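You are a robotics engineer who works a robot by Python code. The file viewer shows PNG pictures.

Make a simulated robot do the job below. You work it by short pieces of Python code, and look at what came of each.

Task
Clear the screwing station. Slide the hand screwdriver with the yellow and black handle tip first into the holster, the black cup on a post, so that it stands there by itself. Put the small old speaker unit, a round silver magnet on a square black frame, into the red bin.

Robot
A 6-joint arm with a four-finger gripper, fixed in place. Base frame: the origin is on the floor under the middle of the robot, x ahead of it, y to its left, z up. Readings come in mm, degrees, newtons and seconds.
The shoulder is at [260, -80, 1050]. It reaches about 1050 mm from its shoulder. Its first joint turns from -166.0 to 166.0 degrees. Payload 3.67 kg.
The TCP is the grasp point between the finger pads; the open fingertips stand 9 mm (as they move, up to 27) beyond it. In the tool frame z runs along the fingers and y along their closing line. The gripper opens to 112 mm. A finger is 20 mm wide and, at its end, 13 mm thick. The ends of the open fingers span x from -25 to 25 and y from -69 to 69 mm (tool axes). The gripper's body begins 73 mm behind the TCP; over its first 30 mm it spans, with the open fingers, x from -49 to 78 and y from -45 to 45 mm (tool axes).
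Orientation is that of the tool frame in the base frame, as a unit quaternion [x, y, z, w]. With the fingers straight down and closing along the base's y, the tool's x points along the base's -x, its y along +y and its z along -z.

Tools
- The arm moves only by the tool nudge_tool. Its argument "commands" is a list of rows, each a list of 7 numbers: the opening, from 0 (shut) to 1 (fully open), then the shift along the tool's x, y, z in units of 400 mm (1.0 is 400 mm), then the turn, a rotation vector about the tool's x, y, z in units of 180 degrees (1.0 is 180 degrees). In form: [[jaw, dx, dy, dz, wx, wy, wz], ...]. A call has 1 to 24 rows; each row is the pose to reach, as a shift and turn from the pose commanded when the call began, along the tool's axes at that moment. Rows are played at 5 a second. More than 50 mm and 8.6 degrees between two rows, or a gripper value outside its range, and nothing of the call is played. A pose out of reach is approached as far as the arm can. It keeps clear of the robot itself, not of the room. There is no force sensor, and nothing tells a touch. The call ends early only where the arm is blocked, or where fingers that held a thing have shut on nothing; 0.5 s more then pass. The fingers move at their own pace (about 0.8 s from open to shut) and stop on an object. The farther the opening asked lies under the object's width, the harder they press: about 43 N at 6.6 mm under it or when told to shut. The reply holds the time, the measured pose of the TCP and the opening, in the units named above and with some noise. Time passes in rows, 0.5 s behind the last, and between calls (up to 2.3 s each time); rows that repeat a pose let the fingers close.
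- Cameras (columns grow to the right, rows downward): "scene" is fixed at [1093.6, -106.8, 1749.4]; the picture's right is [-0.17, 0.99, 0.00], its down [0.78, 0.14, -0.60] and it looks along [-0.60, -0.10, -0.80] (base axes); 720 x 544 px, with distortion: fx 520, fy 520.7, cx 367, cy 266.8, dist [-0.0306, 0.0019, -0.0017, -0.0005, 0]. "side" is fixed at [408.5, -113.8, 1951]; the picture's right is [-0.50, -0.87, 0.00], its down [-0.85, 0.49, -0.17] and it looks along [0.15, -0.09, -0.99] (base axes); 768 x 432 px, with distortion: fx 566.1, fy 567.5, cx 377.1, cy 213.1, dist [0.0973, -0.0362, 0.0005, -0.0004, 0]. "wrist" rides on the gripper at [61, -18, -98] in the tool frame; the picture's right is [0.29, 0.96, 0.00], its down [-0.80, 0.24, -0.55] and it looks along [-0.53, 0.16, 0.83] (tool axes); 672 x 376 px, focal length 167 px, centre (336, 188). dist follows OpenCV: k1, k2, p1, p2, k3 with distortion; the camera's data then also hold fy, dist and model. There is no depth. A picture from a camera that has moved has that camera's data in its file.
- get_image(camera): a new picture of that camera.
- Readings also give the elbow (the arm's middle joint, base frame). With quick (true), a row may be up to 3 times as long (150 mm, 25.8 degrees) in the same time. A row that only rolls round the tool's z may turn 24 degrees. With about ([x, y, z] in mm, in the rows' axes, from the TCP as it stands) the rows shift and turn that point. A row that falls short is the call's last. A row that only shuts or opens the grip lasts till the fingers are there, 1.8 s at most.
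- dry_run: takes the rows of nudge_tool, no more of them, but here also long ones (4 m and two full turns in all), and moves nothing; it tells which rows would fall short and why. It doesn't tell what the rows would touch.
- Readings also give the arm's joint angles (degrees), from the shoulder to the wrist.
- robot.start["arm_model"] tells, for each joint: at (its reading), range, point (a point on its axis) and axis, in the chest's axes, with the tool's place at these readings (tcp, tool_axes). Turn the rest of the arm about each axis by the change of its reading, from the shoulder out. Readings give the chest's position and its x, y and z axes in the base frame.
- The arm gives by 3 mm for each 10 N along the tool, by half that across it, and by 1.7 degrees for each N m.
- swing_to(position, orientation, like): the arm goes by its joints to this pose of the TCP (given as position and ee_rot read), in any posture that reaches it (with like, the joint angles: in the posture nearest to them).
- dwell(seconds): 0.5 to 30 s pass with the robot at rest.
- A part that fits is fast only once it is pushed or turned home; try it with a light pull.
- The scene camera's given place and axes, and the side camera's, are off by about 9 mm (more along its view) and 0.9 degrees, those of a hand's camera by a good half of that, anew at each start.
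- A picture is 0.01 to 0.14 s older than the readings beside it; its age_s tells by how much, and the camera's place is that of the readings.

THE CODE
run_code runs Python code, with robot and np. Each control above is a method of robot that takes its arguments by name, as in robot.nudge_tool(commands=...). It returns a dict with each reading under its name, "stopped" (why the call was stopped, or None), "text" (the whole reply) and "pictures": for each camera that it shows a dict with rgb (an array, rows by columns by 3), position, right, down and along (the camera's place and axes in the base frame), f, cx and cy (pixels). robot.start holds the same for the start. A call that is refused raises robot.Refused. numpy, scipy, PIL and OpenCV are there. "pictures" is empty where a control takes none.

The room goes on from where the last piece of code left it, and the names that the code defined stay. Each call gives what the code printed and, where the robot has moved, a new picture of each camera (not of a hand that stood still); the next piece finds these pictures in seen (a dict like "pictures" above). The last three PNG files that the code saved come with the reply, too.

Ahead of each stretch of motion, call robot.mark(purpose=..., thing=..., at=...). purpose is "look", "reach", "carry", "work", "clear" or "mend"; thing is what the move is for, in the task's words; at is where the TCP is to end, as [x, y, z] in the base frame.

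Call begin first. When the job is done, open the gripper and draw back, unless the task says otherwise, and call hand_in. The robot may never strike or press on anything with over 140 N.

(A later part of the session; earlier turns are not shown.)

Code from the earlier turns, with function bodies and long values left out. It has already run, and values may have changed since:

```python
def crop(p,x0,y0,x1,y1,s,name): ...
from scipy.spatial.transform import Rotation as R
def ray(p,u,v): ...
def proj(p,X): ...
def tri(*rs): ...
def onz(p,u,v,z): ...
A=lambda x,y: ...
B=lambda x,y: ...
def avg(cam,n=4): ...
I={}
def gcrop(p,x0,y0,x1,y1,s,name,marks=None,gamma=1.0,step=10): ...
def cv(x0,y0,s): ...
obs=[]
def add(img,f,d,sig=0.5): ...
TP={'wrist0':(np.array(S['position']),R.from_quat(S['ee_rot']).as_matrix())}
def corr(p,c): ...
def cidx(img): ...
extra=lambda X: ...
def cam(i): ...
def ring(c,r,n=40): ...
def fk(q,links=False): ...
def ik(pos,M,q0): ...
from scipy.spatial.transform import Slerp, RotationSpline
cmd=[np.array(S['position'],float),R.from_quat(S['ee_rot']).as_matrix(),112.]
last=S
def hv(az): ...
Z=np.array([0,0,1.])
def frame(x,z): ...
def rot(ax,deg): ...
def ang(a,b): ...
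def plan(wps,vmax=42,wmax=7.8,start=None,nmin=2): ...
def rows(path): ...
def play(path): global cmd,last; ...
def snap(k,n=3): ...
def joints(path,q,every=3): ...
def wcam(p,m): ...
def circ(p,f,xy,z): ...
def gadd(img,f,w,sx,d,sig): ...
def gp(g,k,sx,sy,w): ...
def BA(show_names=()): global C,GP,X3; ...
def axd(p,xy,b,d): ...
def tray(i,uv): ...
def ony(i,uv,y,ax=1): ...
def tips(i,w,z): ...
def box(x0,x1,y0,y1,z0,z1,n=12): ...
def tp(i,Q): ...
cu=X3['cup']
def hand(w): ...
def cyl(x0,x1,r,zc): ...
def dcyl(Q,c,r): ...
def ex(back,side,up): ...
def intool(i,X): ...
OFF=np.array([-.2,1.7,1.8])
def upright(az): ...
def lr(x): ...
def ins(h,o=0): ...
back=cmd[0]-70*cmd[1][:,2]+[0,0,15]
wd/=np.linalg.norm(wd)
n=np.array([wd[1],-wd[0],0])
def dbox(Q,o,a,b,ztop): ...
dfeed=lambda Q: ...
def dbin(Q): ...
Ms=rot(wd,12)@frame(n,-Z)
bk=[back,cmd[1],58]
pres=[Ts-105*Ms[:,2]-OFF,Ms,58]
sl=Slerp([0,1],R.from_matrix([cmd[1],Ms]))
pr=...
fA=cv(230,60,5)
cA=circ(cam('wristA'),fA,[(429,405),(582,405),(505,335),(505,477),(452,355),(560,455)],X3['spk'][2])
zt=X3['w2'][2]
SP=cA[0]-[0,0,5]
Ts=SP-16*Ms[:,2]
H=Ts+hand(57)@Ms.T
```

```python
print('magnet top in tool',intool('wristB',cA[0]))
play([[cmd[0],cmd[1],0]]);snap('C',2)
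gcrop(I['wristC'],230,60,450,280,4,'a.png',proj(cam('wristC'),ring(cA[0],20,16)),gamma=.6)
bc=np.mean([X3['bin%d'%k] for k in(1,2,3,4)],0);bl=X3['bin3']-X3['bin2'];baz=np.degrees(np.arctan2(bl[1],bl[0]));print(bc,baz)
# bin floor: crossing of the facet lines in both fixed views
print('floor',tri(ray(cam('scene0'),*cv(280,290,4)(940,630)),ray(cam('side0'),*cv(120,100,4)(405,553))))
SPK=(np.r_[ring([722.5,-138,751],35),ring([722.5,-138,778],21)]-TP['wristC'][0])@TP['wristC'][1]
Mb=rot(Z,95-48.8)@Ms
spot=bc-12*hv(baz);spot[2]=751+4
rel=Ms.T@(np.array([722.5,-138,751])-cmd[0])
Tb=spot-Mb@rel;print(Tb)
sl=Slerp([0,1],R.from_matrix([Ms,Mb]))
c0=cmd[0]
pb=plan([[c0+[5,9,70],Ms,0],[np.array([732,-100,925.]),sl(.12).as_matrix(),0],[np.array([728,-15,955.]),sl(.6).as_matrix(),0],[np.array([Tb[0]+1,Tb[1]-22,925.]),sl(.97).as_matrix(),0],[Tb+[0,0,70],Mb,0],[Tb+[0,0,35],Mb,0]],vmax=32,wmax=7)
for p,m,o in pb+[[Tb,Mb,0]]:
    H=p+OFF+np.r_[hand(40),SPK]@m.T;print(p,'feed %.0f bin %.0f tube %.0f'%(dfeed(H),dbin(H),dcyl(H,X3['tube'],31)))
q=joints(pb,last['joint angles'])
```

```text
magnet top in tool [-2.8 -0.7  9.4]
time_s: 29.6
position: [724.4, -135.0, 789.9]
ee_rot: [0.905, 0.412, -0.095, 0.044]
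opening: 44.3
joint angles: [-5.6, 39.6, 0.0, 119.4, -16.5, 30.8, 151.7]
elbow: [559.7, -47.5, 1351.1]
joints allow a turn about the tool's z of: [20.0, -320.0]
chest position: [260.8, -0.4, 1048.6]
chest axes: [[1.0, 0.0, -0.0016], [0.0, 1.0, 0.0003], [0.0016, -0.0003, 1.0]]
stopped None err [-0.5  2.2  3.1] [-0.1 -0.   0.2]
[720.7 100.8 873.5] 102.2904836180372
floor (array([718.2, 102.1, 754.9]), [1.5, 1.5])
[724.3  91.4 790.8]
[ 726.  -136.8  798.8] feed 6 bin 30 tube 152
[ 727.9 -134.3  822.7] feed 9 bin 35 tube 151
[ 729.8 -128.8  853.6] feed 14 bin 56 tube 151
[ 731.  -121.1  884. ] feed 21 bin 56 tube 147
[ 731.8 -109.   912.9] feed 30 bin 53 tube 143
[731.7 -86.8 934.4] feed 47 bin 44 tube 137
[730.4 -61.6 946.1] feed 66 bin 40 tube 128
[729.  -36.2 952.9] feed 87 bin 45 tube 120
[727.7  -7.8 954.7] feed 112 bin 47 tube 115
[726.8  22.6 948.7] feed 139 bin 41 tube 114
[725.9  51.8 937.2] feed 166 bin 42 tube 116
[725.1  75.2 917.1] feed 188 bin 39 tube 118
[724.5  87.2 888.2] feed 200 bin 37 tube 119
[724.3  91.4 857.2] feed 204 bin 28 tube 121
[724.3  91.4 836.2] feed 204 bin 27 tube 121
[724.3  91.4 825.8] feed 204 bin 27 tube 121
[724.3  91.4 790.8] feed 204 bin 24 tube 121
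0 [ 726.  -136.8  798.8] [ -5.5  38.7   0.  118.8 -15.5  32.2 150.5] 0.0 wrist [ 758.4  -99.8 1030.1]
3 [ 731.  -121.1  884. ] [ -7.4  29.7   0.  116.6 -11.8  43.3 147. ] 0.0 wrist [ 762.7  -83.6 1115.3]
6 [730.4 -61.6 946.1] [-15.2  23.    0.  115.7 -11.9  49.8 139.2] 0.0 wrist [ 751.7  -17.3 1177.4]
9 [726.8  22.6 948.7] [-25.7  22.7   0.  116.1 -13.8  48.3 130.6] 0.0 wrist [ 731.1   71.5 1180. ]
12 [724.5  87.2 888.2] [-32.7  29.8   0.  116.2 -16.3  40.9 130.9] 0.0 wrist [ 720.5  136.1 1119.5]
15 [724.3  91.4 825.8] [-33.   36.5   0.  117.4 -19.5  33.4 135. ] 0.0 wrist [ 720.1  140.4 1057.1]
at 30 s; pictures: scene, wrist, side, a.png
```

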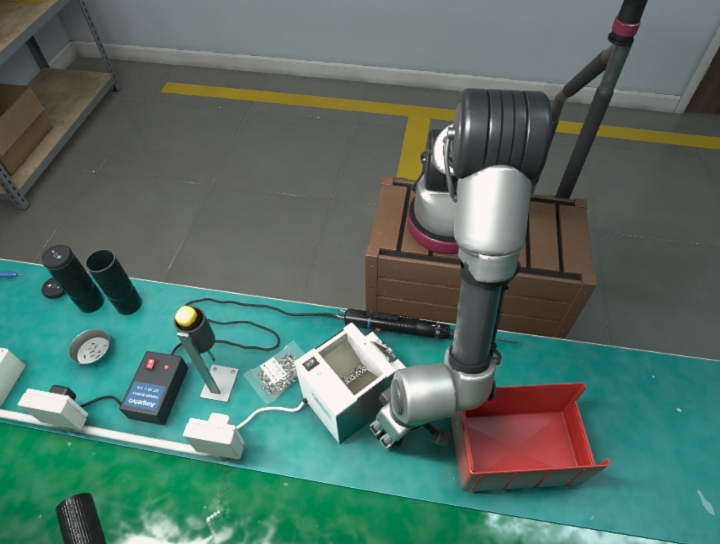

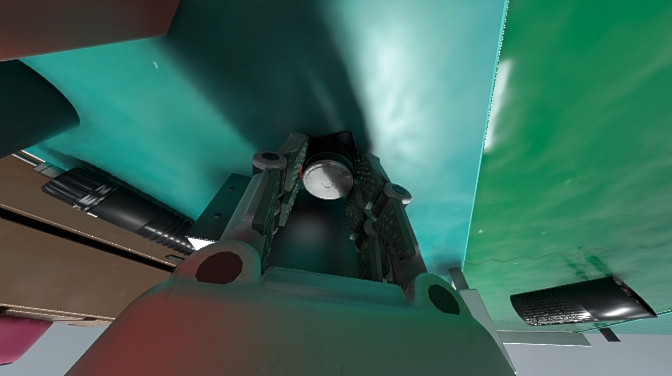

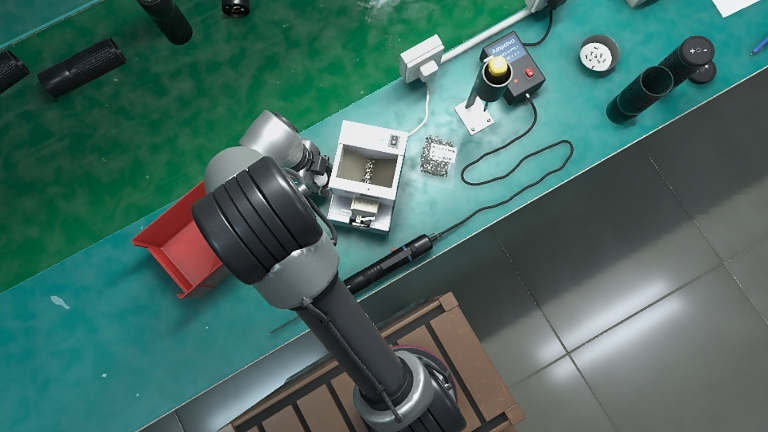

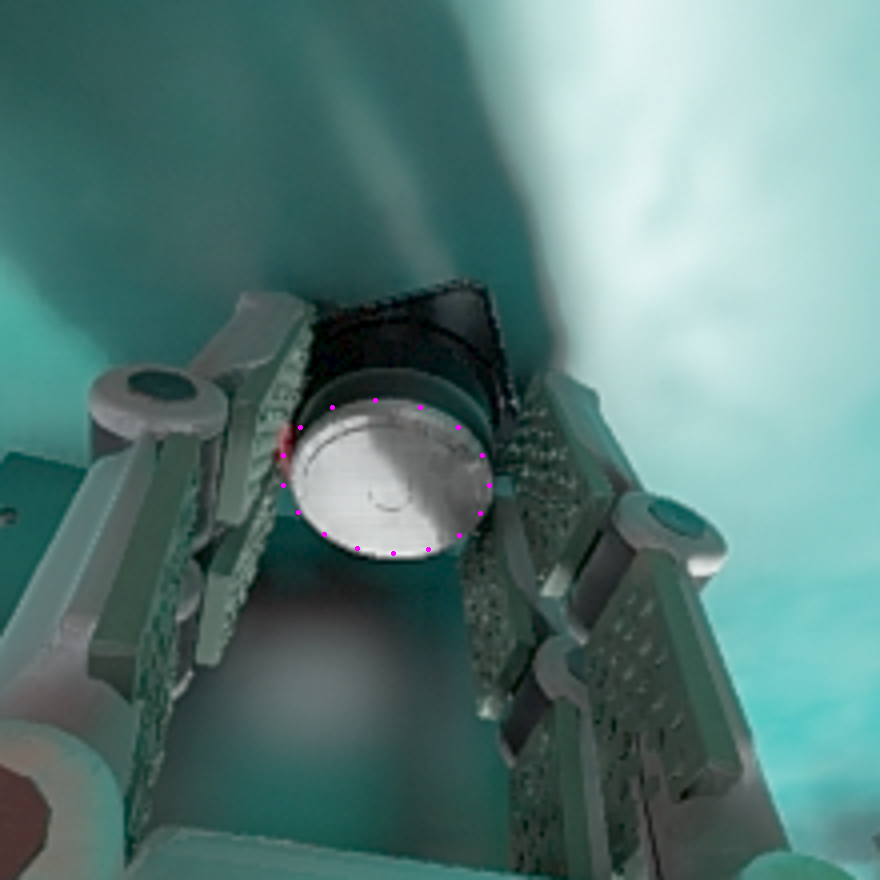

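```python
robot.mark(purpose='carry',thing='small old speaker unit into the red bin',at=[float(k) for k in Tb])
play(plan([[c0+[4,6,45],Ms,0]],vmax=20));snap('D',2)
gcrop(I['wristD'],230,60,450,280,4,'a.png',proj(cam('wristC'),ring(cA[0],20,16)),gamma=.5)
```

```text
time_s: 31.1
position: [728.6, -130.7, 833.9]
ee_rot: [0.905, 0.411, -0.097, 0.043]
opening: 35.5
joint angles: [-6.4, 34.7, 0.0, 118.4, -13.9, 36.7, 149.3]
elbow: [536.1, -49.9, 1375.3]
joints allow a turn about the tool's z of: [20.0, -320.0]
chest position: [260.8, -0.4, 1048.6]
chest axes: [[1.0, 0.0, -0.0016], [0.0, 1.0, 0.0003], [0.0016, -0.0003, 1.0]]
stopped None err [-0.3  0.5  2.1] [-0.1  0.2  0. ]
at 32 s; pictures: scene, wrist, side, a.png
```

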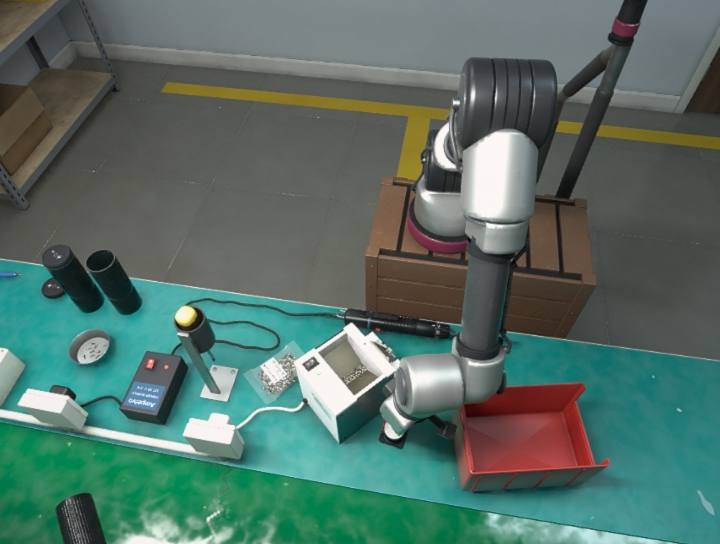

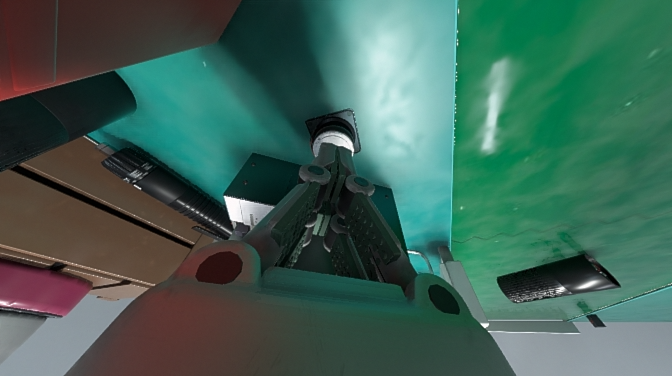

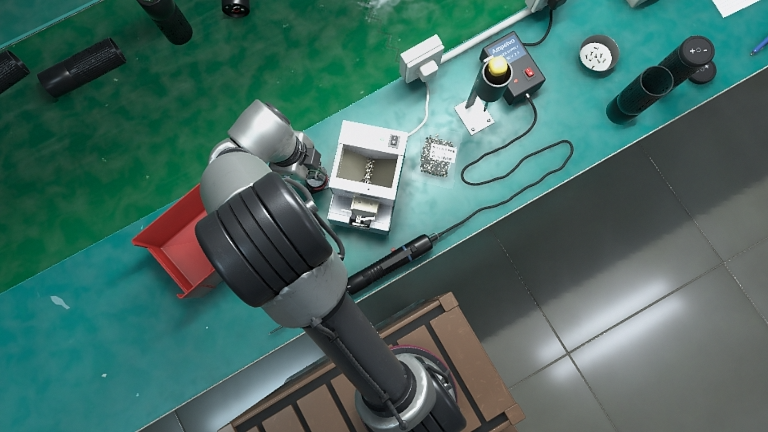

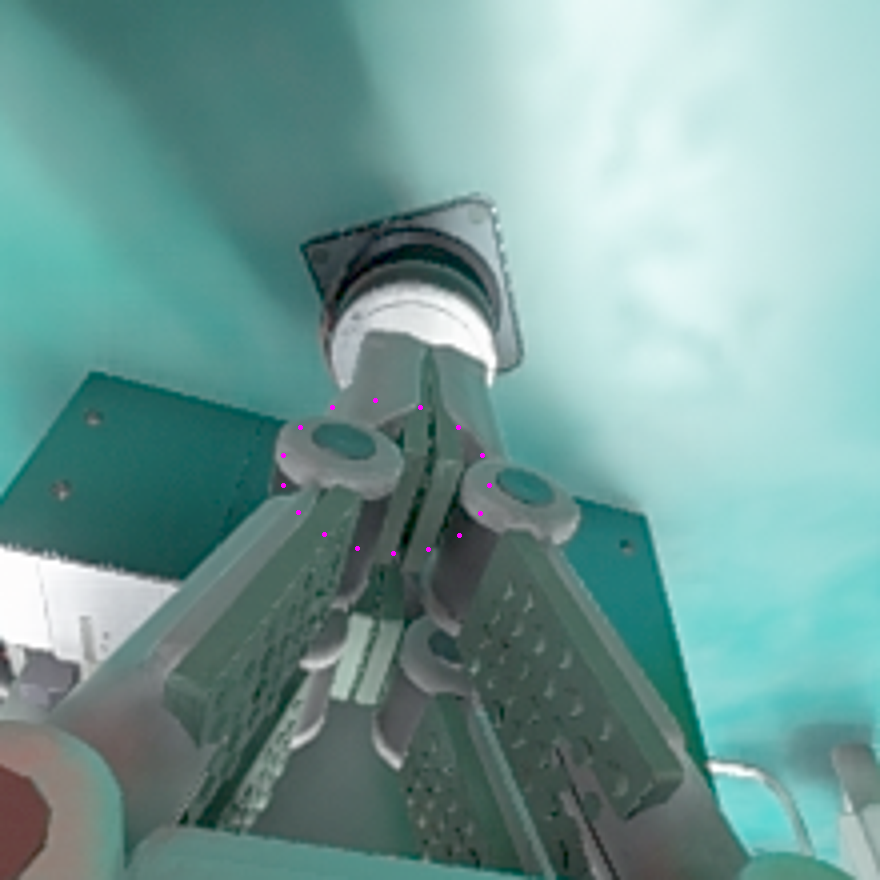

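```python
I['wristD']=avg('wrist',8)
gcrop(I['wristD'],295,100,371,170,14,'a.png',gamma=.45)
gcrop(I['wristB'],290,122,372,208,12,'b.png',gamma=.35)
gcrop(I['wristC'],280,122,382,228,10,'c.png',gamma=.35)
```

```text
at 32 s; pictures: a.png, b.png, c.png
```

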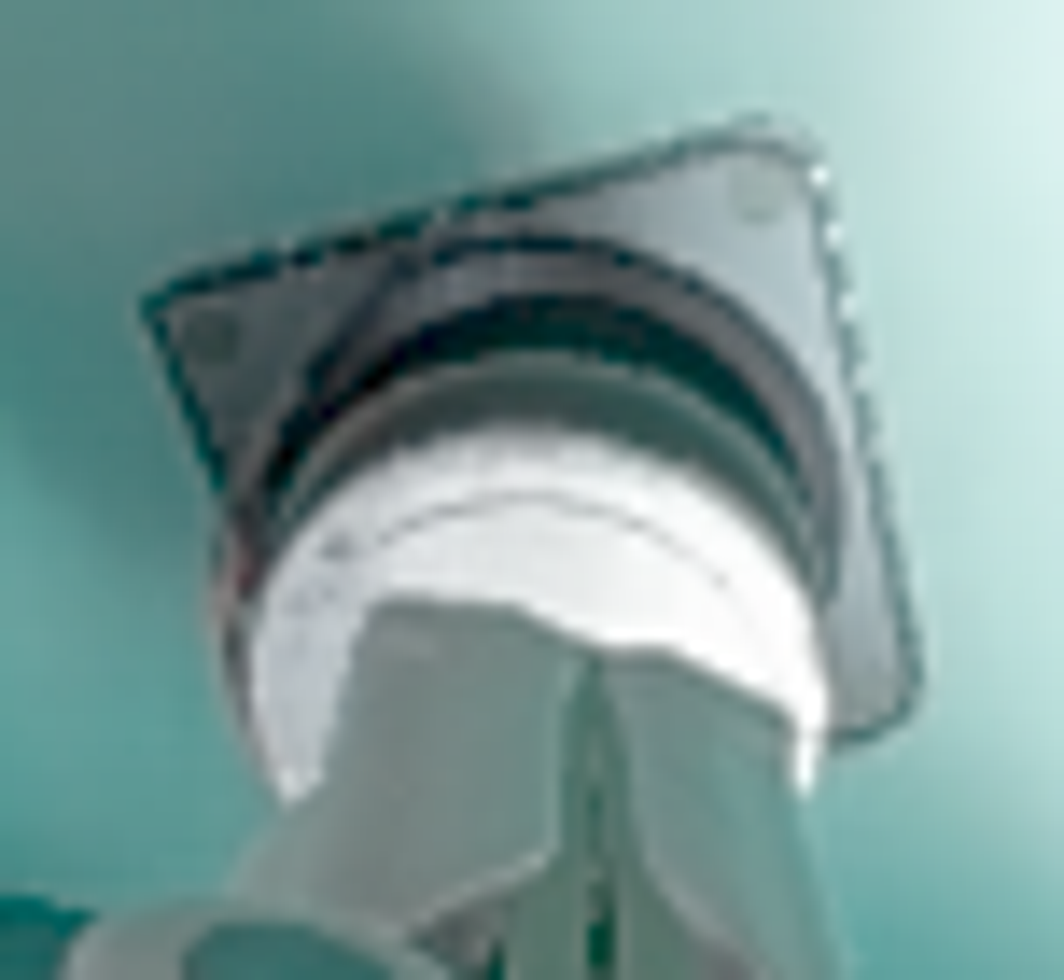

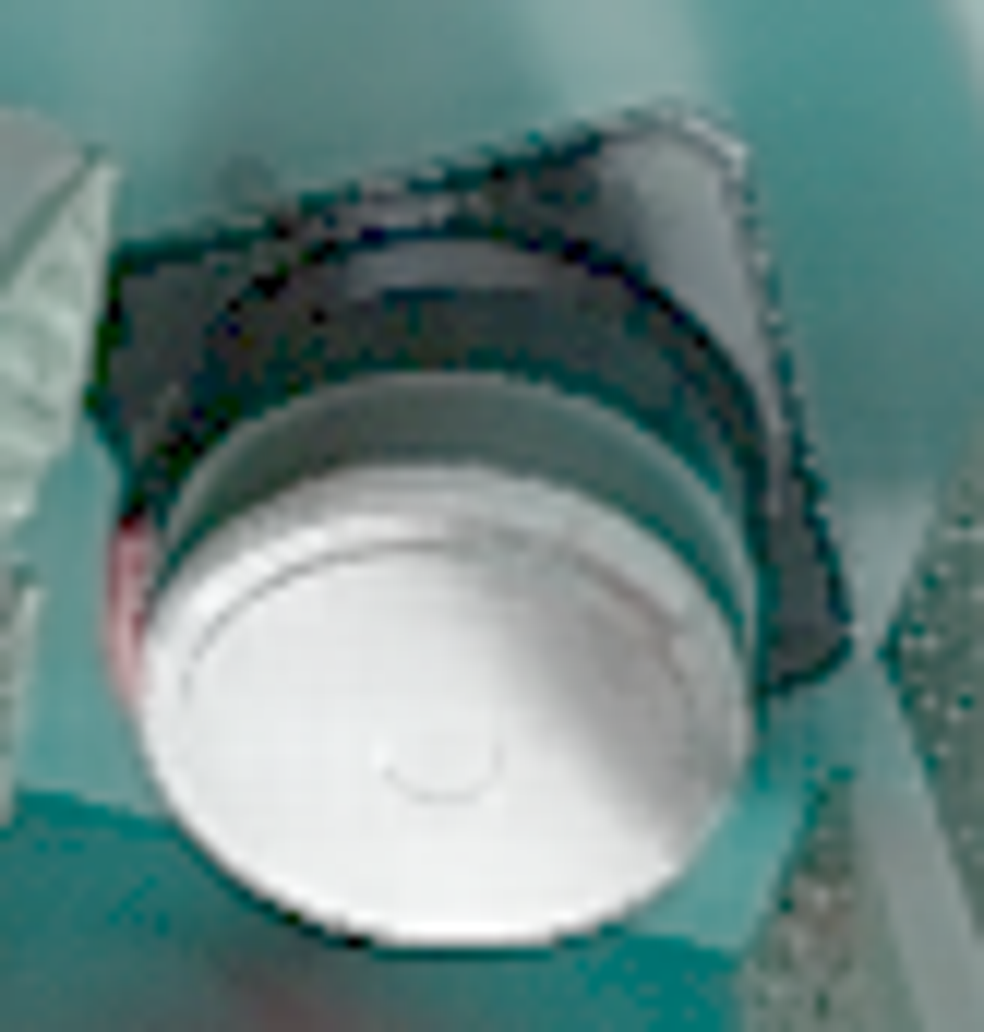

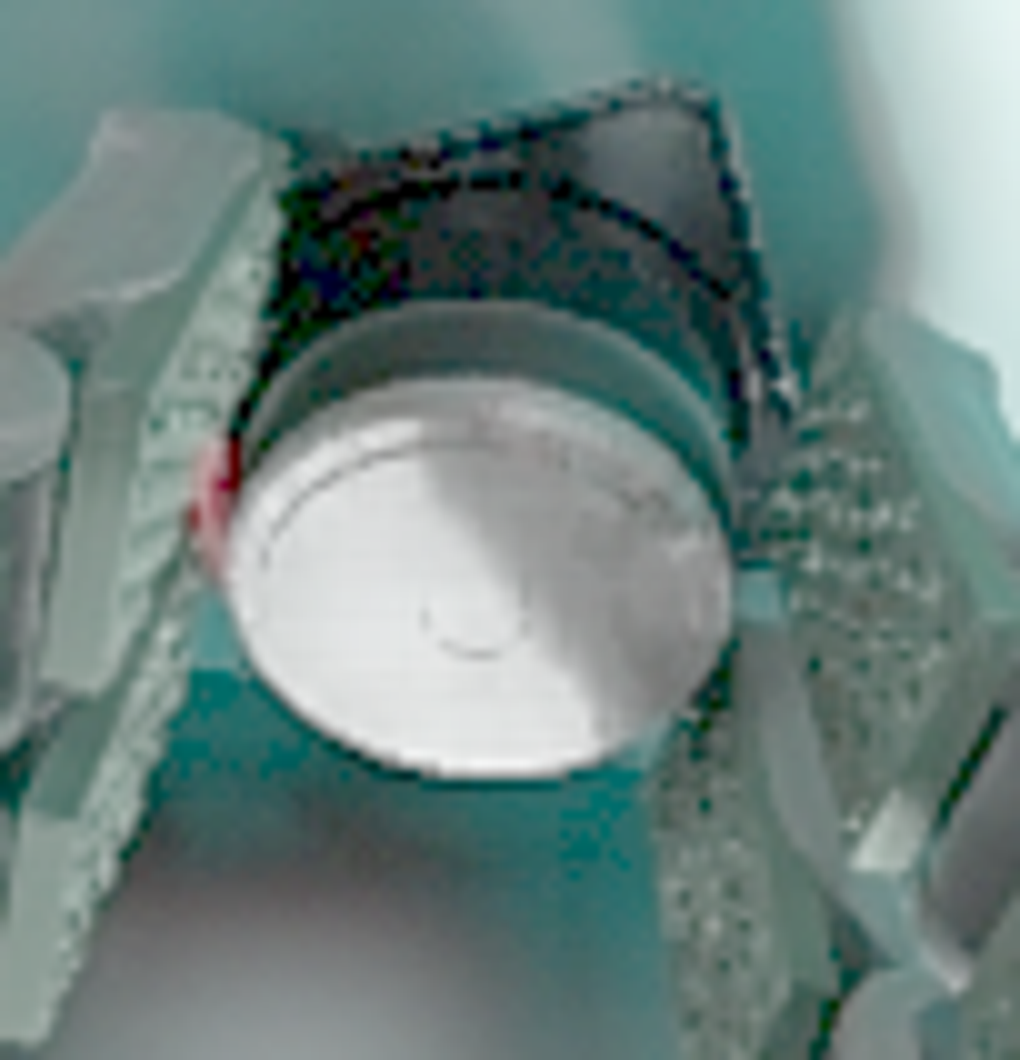

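```python
wD=cam('wristD');fD=cv(295,100,14)
cD=circ(wD,fD,[(250,680),(828,700),(535,425),(320,530),(750,545),(285,795),(810,785)],777);print(cD)
e=[onz(wD,*fD(*k),753) for k in [(200,280),(700,158),(830,230),(915,670),(160,340),(215,470)]]
for a,b in((0,1),(2,3),(4,5)):
    d=e[b]-e[a];d/=np.linalg.norm(d);print(np.degrees(np.arctan2(d[1],d[0])),np.cross(d,e[a]-cD[0])[2])
h=[onz(wD,*fD(*k),754) for k in [(212,338),(760,197)]];print(h,np.degrees(np.arctan2(*(h[1]-h[0])[1::-1])))
fD2=cv(230,60,4)
for xy in [(92,372),(645,514)]: q=onz(wD,*fD2(*xy),zt);print('wall foot',q,(cD[0]-q)@n)
print('wall top',(cD[0]-X3['f1'])@n,(cD[0]-X3['f4'])@n)
for xy in [(372,603),(510,605),(598,660),(665,652),(790,712)]: print(ony('wristD',fD(*xy),25,0))
gcrop(I['sceneD'],365,405,425,460,14,'a.png',proj(cam('sceneD'),ring(cD[0],20,16)),gamma=.5)
```

```text
(array([ 726.8, -134.5,  777. ]), np.float64(19.932475003435435), array([ 0.1,  0.2,  0.9, -0.6, -0.8,  0.1,  0.2]))
-10.350941569597927 24.94392152348323
-99.7317992322986 24.52245473459481
-98.76352127885046 -23.692828010811358
[array([ 710.8, -110.1,  754. ]), array([ 750.6, -116.6,  754. ])] -9.360422529155432
wall foot [ 627.1 -114.2  751. ] 50.3848025175205
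wall foot [ 765.7 -235.2  751. ] 50.175827118760644
wall top 46.3386828694211 46.05418448045602
[ 25.  -12.2  19.4]
[25.  -4.9 25.2]
[25.   0.  20.5]
[25.   3.9 24.8]
[25.  10.8 20.9]
at 32 s; pictures: a.png
```

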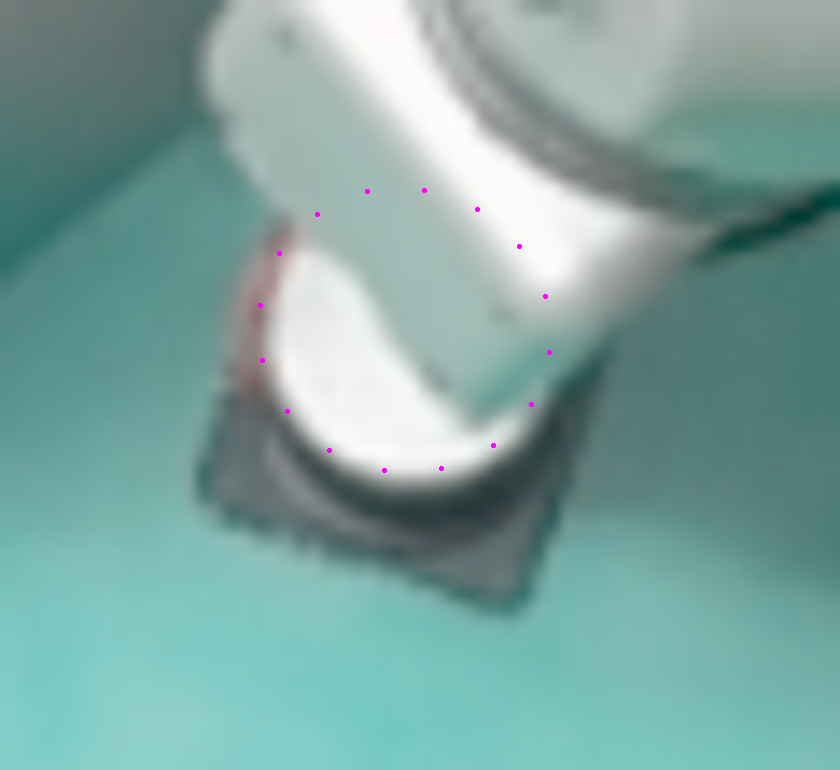

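```python
OFF=np.array([0.1,1.8,1.6])
SC=np.array([727.1,-134.3,751.]);xa=hv(80.5);ya=hv(170.5)
M2=rot(ya,5)@frame(xa,-Z)
T2=SC+6*xa+[0,0,6]-23*M2[:,2];print(T2,M2*100)
ab=[T2-36*M2[:,2]-OFF,M2,58]
pm=plan([ab],vmax=12,wmax=7)
ok=True
for p,m,o in pm+[[T2-OFF,M2,58]]:
    H=p+OFF+hand(o-1)@m.T;print(p,'feed %.1f bin %.0f minz %.0f'%(dfeed(H),dbin(H),H[:,2].min()));ok&=dfeed(H)>5 and dbin(H)>8
if ok:
    robot.mark(purpose='mend',thing='small old speaker unit: grip it anew across the flat sides of its frame',at=[float(k) for k in T2])
    play(pm);snap('E')
    sq=[SC+[0,0,2]+24.5*(a*xa+b*ya) for a in(-1,-.5,0,.5,1) for b in(-1,-.5,0,.5,1) if max(abs(a),abs(b))==1]
    gcrop(I['wristE'],230,60,450,280,5,'a.png',proj(cam('wristE'),np.r_[ring(SC+[0,0,26],20,16),sq]),gamma=.5)
    gcrop(I['sceneE'],320,330,480,470,6,'b.png',gamma=.7)
    gcrop(I['sideE'],250,110,400,240,7,'c.png',gamma=.7)
```

```text
[ 728.4 -126.4  779.9] [[ 16.4  98.6  -1.4]
 [ 98.3 -16.5  -8.6]
 [ -8.7  -0.  -99.6]]
[ 728.9 -130.7  830.4] feed 20.5 bin 37 minz 802
[ 728.9 -129.8  827.8] feed 17.9 bin 34 minz 799
[ 728.9 -128.6  824.4] feed 14.0 bin 31 minz 796
[ 728.9 -127.5  821. ] feed 11.4 bin 29 minz 793
[ 728.9 -126.3  817.6] feed 10.4 bin 27 minz 790
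[ 728.8 -125.5  815.3] feed 9.6 bin 26 minz 789
[ 728.8 -125.1  814.2] feed 7.7 bin 26 minz 788
[ 728.3 -128.2  778.3] feed 5.1 bin 14 minz 752
time_s: 33.3
position: [729.2, -123.0, 815.6]
ee_rot: [0.762, 0.646, -0.034, 0.03]
opening: 57.5
joint angles: [-5.6, 34.0, 0.0, 123.5, -12.6, 24.1, 116.6]
elbow: [530.0, -57.2, 1379.4]
joints allow a turn about the tool's z of: [50.0, -290.0]
chest position: [260.8, -0.4, 1048.6]
chest axes: [[1.0, 0.0, -0.0016], [0.0, 1.0, 0.0003], [0.0016, -0.0003, 1.0]]
stopped None err [0.4 2.1 1.4] [-0.2 -0.1  0.1]
at 33 s; pictures: scene, wrist, side, a.png, b.png, c.png
```

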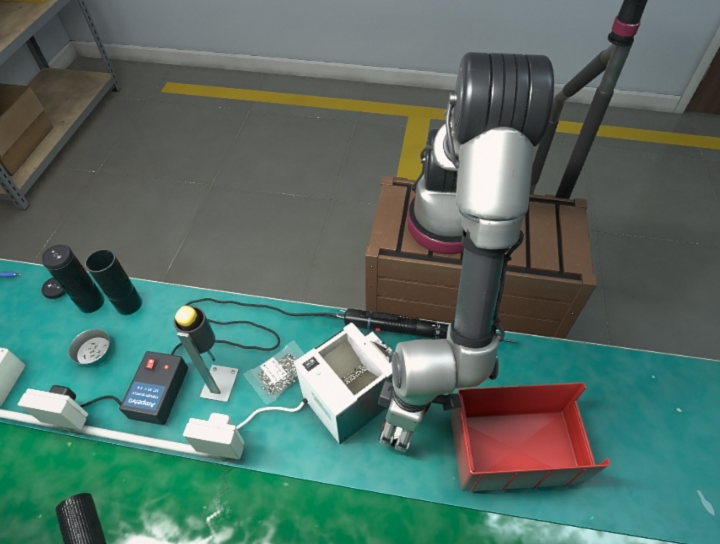

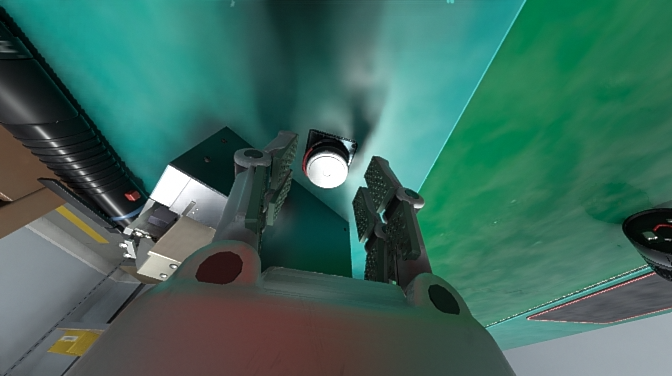

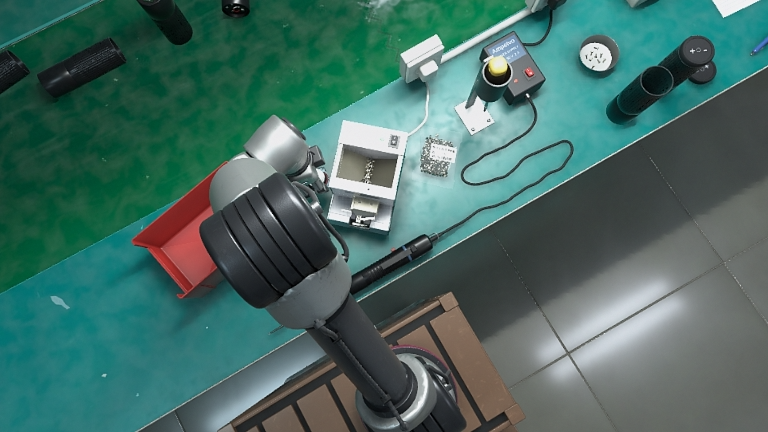

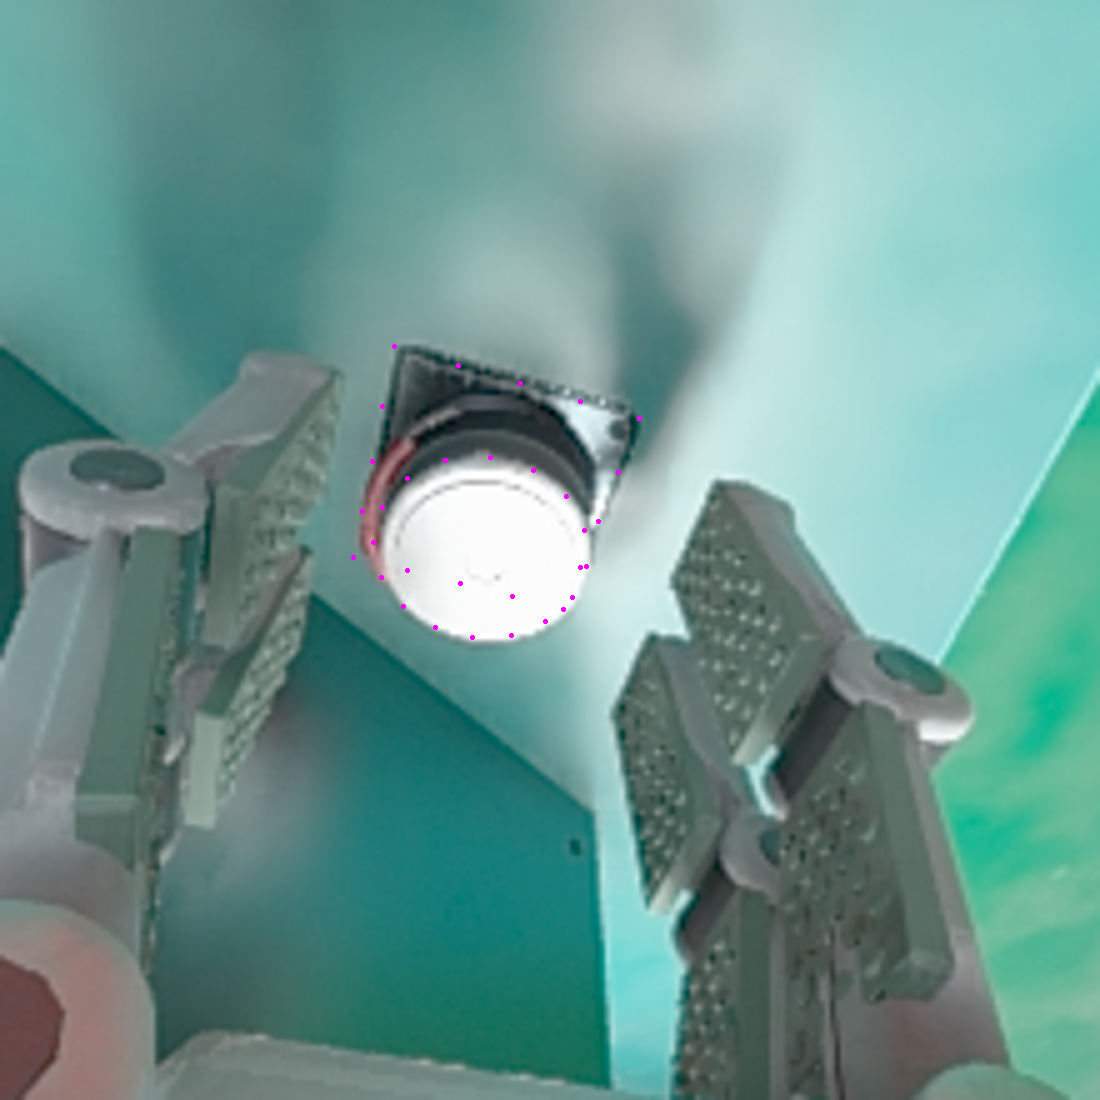

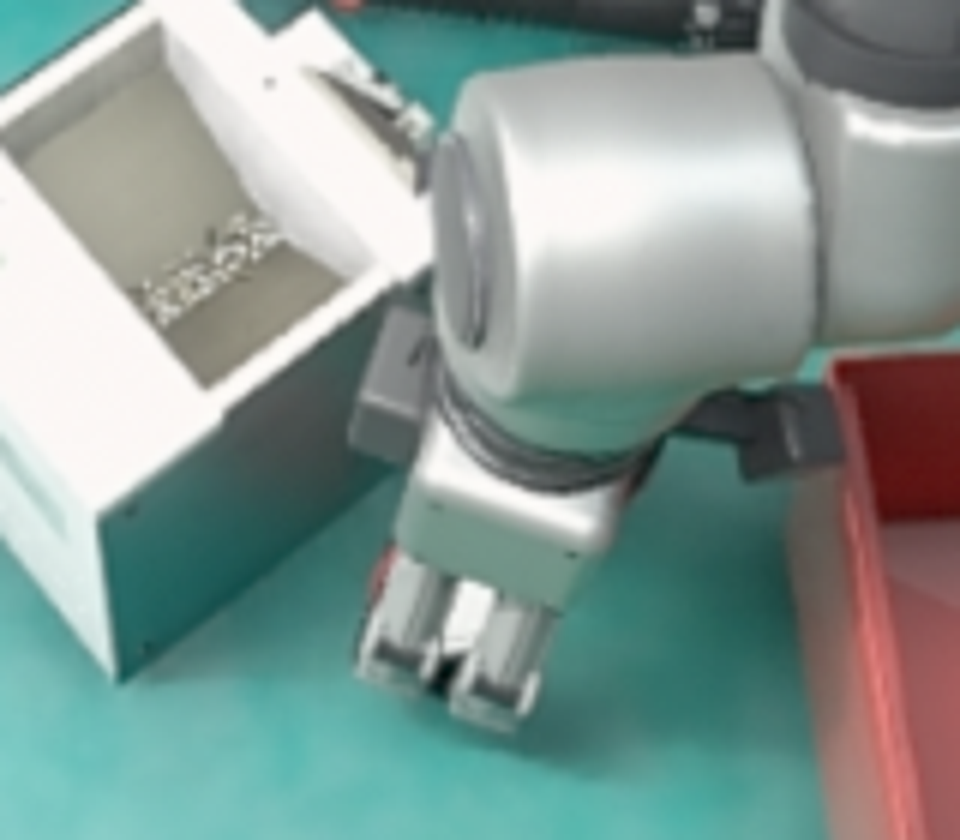

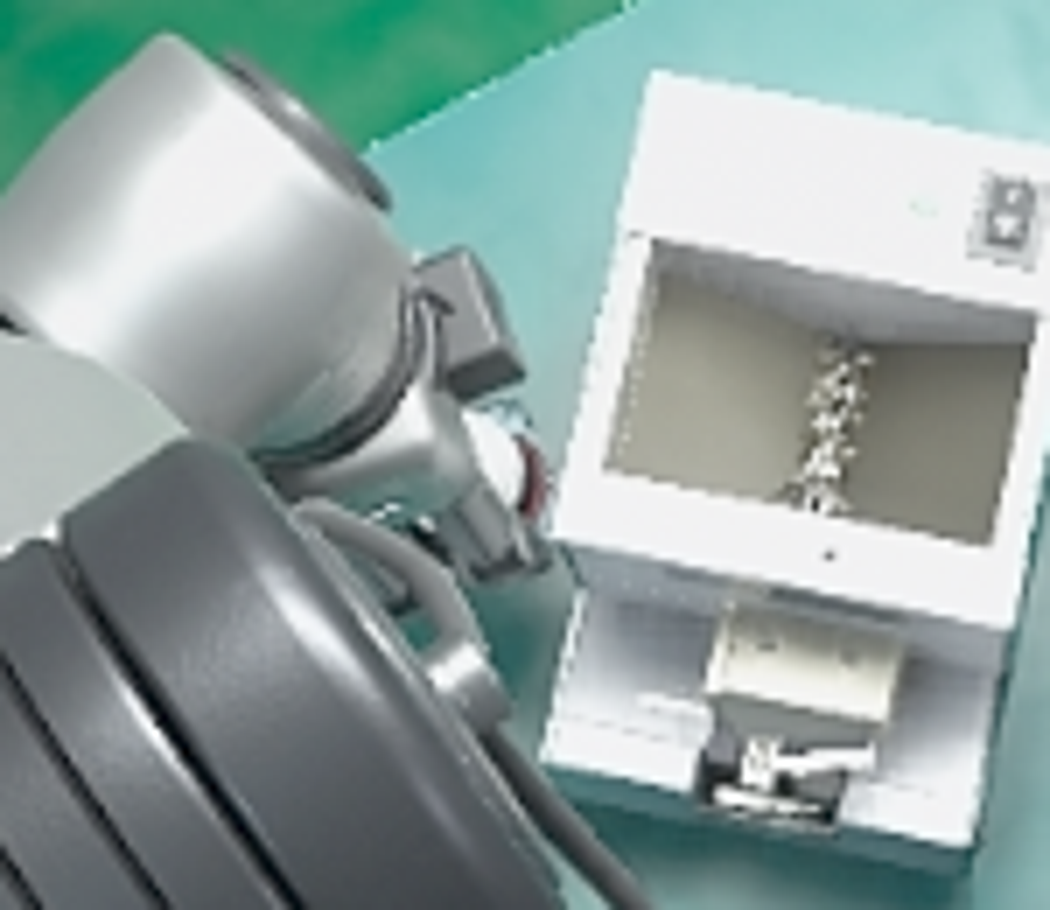

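```python
play(plan([[T2-OFF+[.4,0,0],M2,58]],vmax=12))
if not last['stopped'] and np.linalg.norm(np.array(last['position'])-T2)<4:
    play([[cmd[0],cmd[1],38]])
snap('F',3)
gcrop(I['wristF'],230,100,450,280,5,'a.png',proj(cam('wristF'),np.r_[ring(SC+[0,0,26],20,16),sq]),gamma=.45)
gcrop(I['sceneF'],340,370,480,470,7,'b.png',gamma=.7)
```

```text
time_s: 34.7
position: [728.9, -126.3, 778.7]
ee_rot: [0.763, 0.645, -0.034, 0.031]
opening: 57.5
joint angles: [-5.0, 38.4, 0.0, 123.8, -15.5, 19.4, 119.3]
elbow: [553.2, -55.0, 1358.8]
joints allow a turn about the tool's z of: [50.0, -290.0]
chest position: [260.8, -0.5, 1048.6]
chest axes: [[1.0, 0.0, -0.0016], [0.0, 1.0, 0.0004], [0.0016, -0.0004, 1.0]]
stopped None err [0.2 1.9 0.4] [-0.3 -0.1 -0.1]
time_s: 36.3
position: [729.3, -126.1, 778.9]
ee_rot: [0.763, 0.645, -0.033, 0.029]
opening: 45.6
joint angles: [-5.0, 38.5, 0.0, 123.5, -14.5, 19.7, 118.2]
elbow: [553.2, -55.0, 1358.8]
joints allow a turn about the tool's z of: [50.0, -290.0]
chest position: [260.8, -0.4, 1048.6]
chest axes: [[1.0, 0.0, -0.0016], [0.0, 1.0, 0.0003], [0.0016, -0.0003, 1.0]]
stopped None err [0.6 2.1 0.6] [-0.1 -0.1 -0.1]
at 36 s; pictures: scene, wrist, side, a.png, b.png
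```

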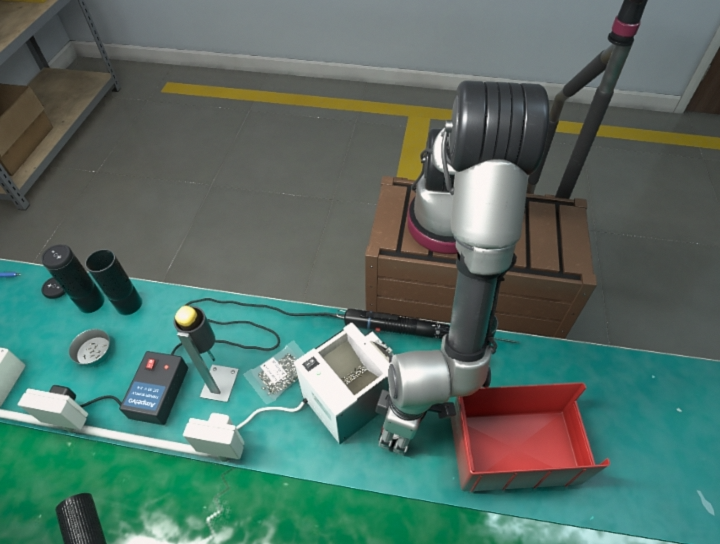

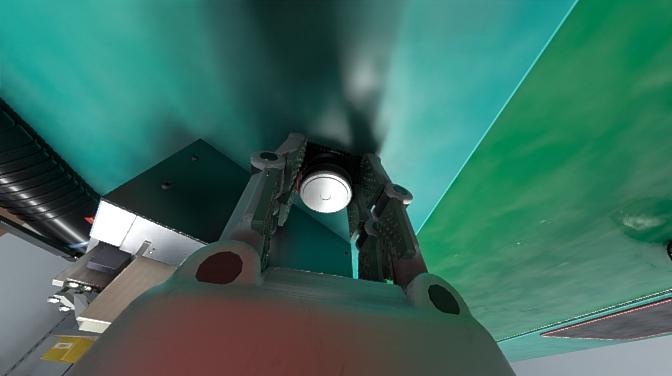

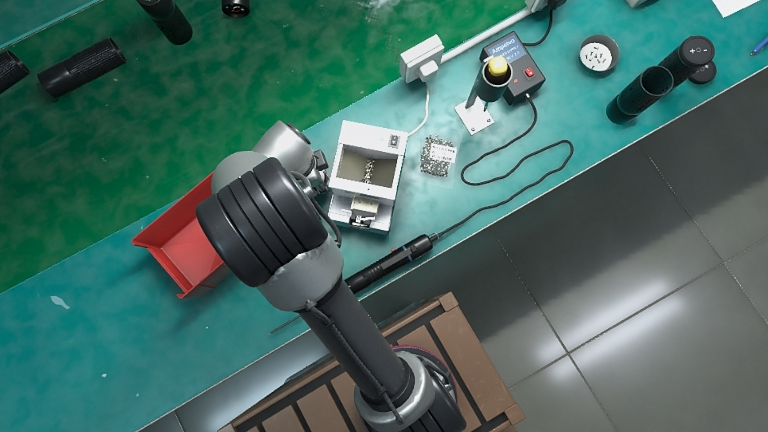

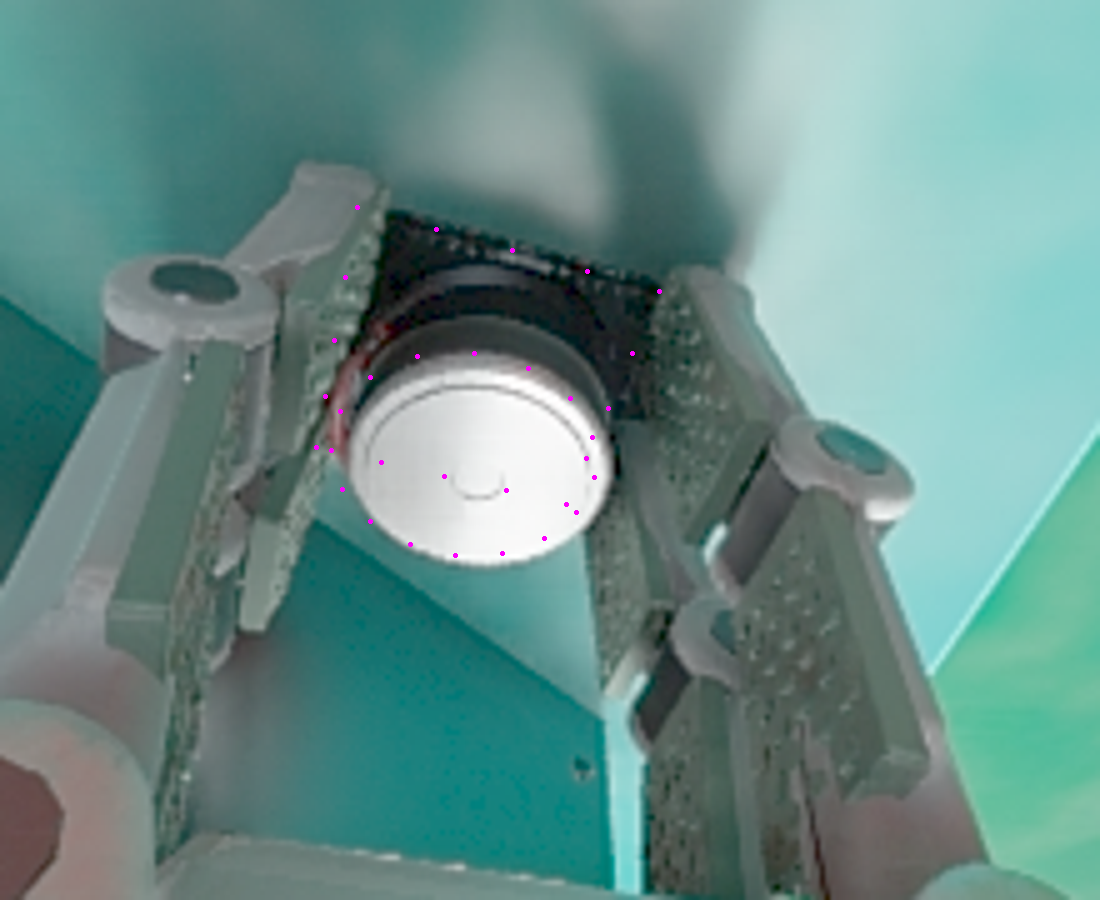

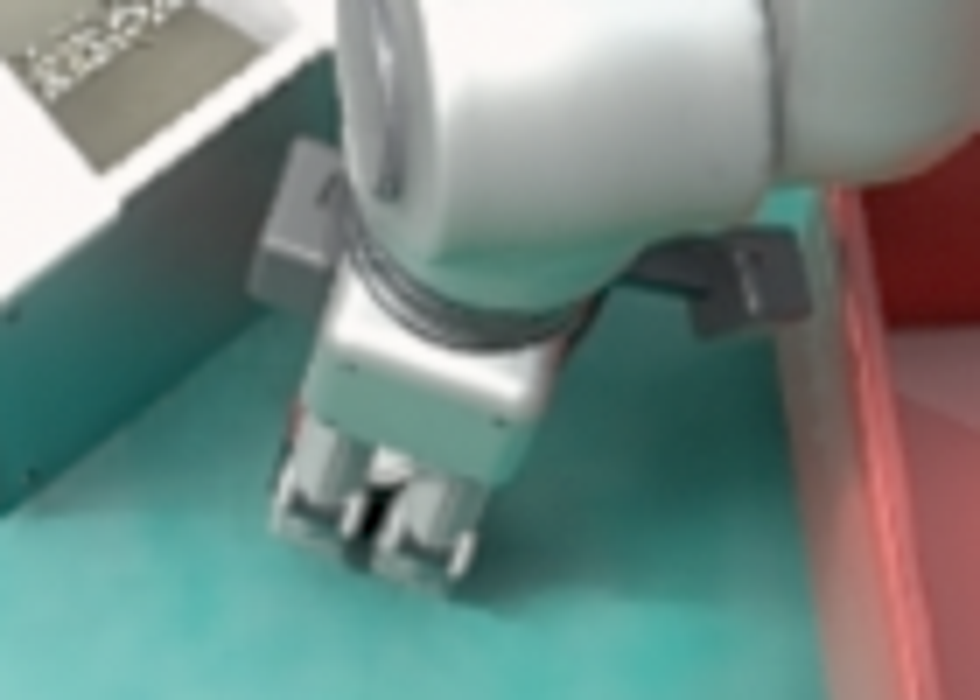

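```python
c0=cmd[0].copy()
Mb=rot(Z,95-80.5)@M2
rel=M2.T@(SC+[2,0,0]-c0)
Tb=spot-Mb@rel;print(Tb)
robot.mark(purpose='carry',thing='small old speaker unit into the red bin',at=[float(k) for k in Tb])
play(plan([[c0+[2,3,22],M2,38]],vmax=20));snap('G',3)
mk=proj(cam('wristF'),np.r_[ring(SC+[0,0,26],20,16),sq])
gcrop(I['wristG'],230,100,450,280,5,'a.png',mk,gamma=.45)
```

```text
[721.4  94.9 782.3]
time_s: 37.4
position: [731.4, -123.3, 801.5]
ee_rot: [0.763, 0.645, -0.034, 0.029]
opening: 45.6
joint angles: [-5.5, 35.9, 0.0, 123.0, -12.9, 22.8, 117.0]
elbow: [541.3, -52.4, 1368.6]
joints allow a turn about the tool's z of: [50.0, -290.0]
chest position: [260.8, -0.5, 1048.6]
chest axes: [[1.0, 0.0, -0.0016], [0.0, 1.0, 0.0004], [0.0016, -0.0004, 1.0]]
stopped None err [0.7 1.9 1.2] [-0.1 -0.  -0.1]
at 37 s; pictures: scene, wrist, side, a.png
```

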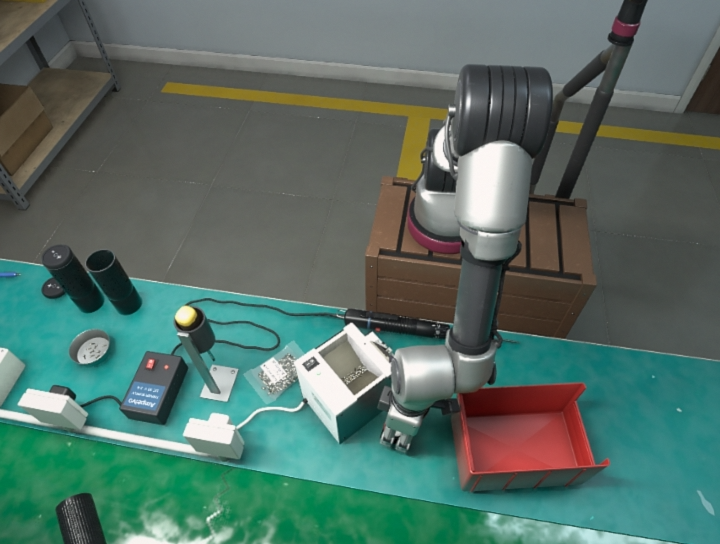

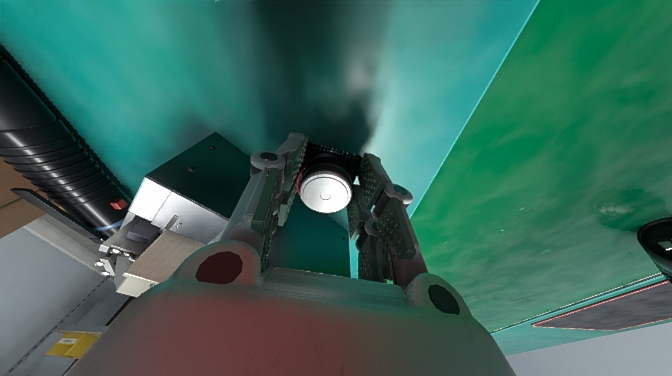

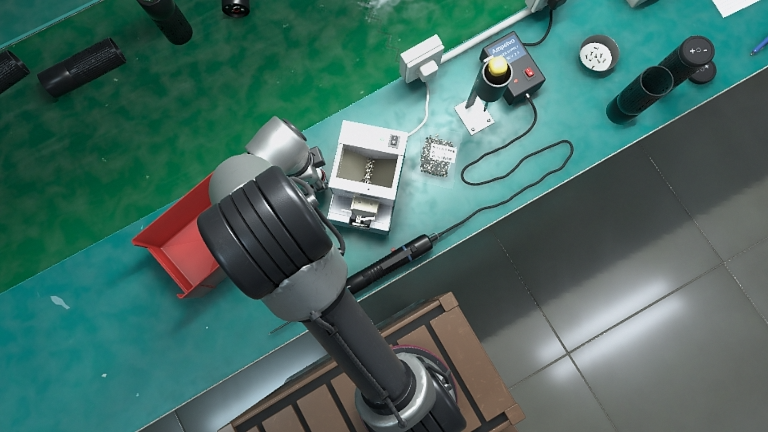

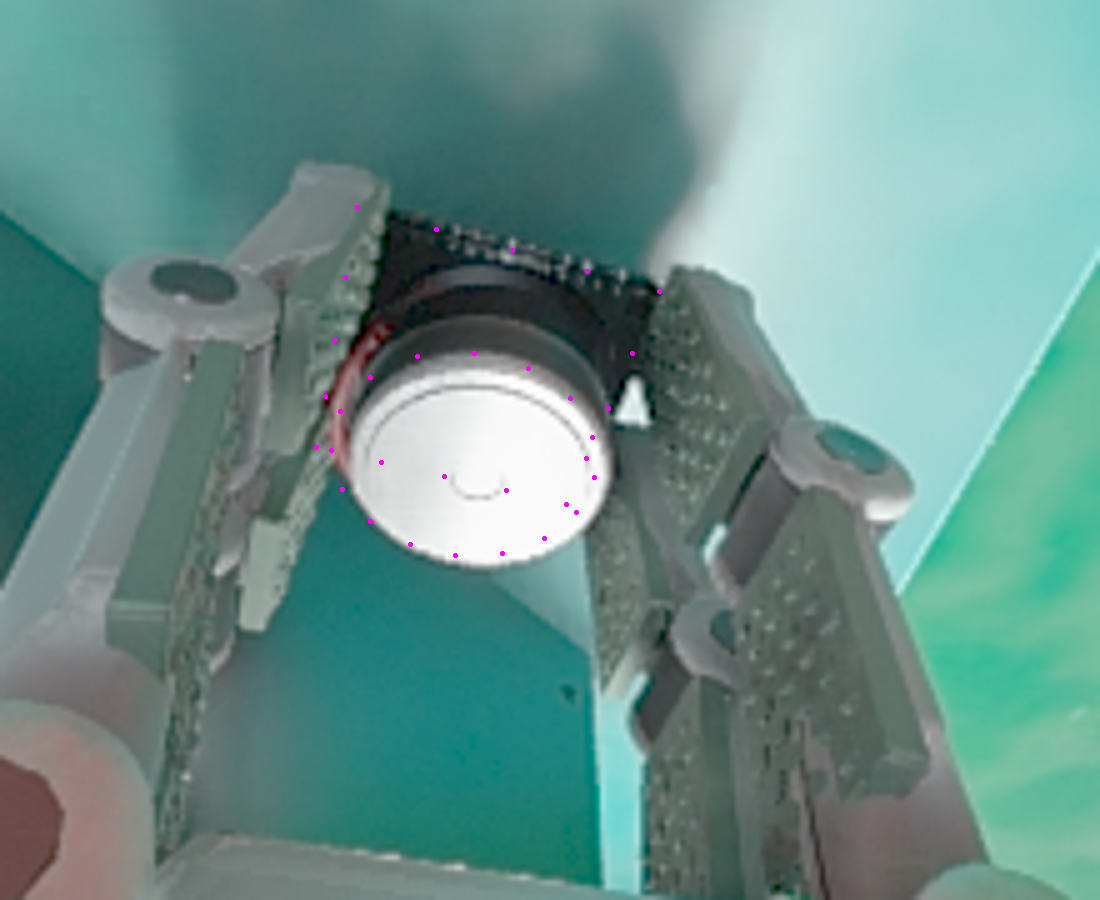

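```python
SPK=(np.r_[np.array(sq)+[2,0,-2],ring(SC+[2,0,26],21)]-TP['wristF'][0])@TP['wristF'][1]
sl=Slerp([0,1],R.from_matrix([M2,Mb]))
pb=plan([[c0+[6,12,85],M2,38],[np.array([734,-95,918.]),sl(.12).as_matrix(),38],[np.array([728,-12,945.]),sl(.55).as_matrix(),38],[np.array([Tb[0]+1,Tb[1]-22,915.]),sl(.95).as_matrix(),38],[Tb+[0,0,70],Mb,38],[Tb+[0,0,11],Mb,38]],vmax=32,wmax=7)
pb+=[[Tb+[0,0,h],Mb,38] for h in (4,.5)]
cl=np.array([[f(p+OFF+np.r_[hand(46),SPK]@m.T) for f in(dfeed,dbin)] for p,m,o in pb]);print(cl.T,len(pb))
dr=robot.dry_run(commands=rows(pb))['text'];print(dr)
if cl.min()>9 and 'every row' in dr:
    play(pb);snap('H',2)
    gcrop(I['wristH'],230,100,450,280,5,'a.png',mk,gamma=.45)
    gcrop(I['sceneH'],430,340,630,510,5,'b.png',gamma=.7)
```

```text
[[ 12.4  16.5  21.5  29.3  39.9  61.9  86.3 113.  139.5 165.5 188.6 201.2
  201.8 199.1 199.1 199.1 199.1 199.1]
 [ 23.8  44.6  55.6  54.2  46.1  39.4  44.9  47.5  42.4  44.9  36.1  33.6
   26.8  26.6  26.6  26.6  26.6  26.6]] 18
every row is in reach
time_s: 41.3
position: [720.3, 96.8, 784.3]
ee_rot: [0.674, 0.737, -0.031, 0.032]
opening: 45.6
joint angles: [-31.2, 39.9, 0.0, 117.9, -11.1, 24.9, 126.3]
elbow: [517.4, 74.8, 1351.1]
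joints allow a turn about the tool's z of: [40.0, -300.0]
chest position: [261.9, 1.7, 1049.1]
chest axes: [[1.0, 0.0, -0.0016], [0.0, 1.0, -0.0003], [0.0016, 0.0003, 1.0]]
stopped None err [-1.1  1.9  1.5] [-0.1  0.1  0.1]
at 41 s; pictures: scene, wrist, side, a.png, b.png
```

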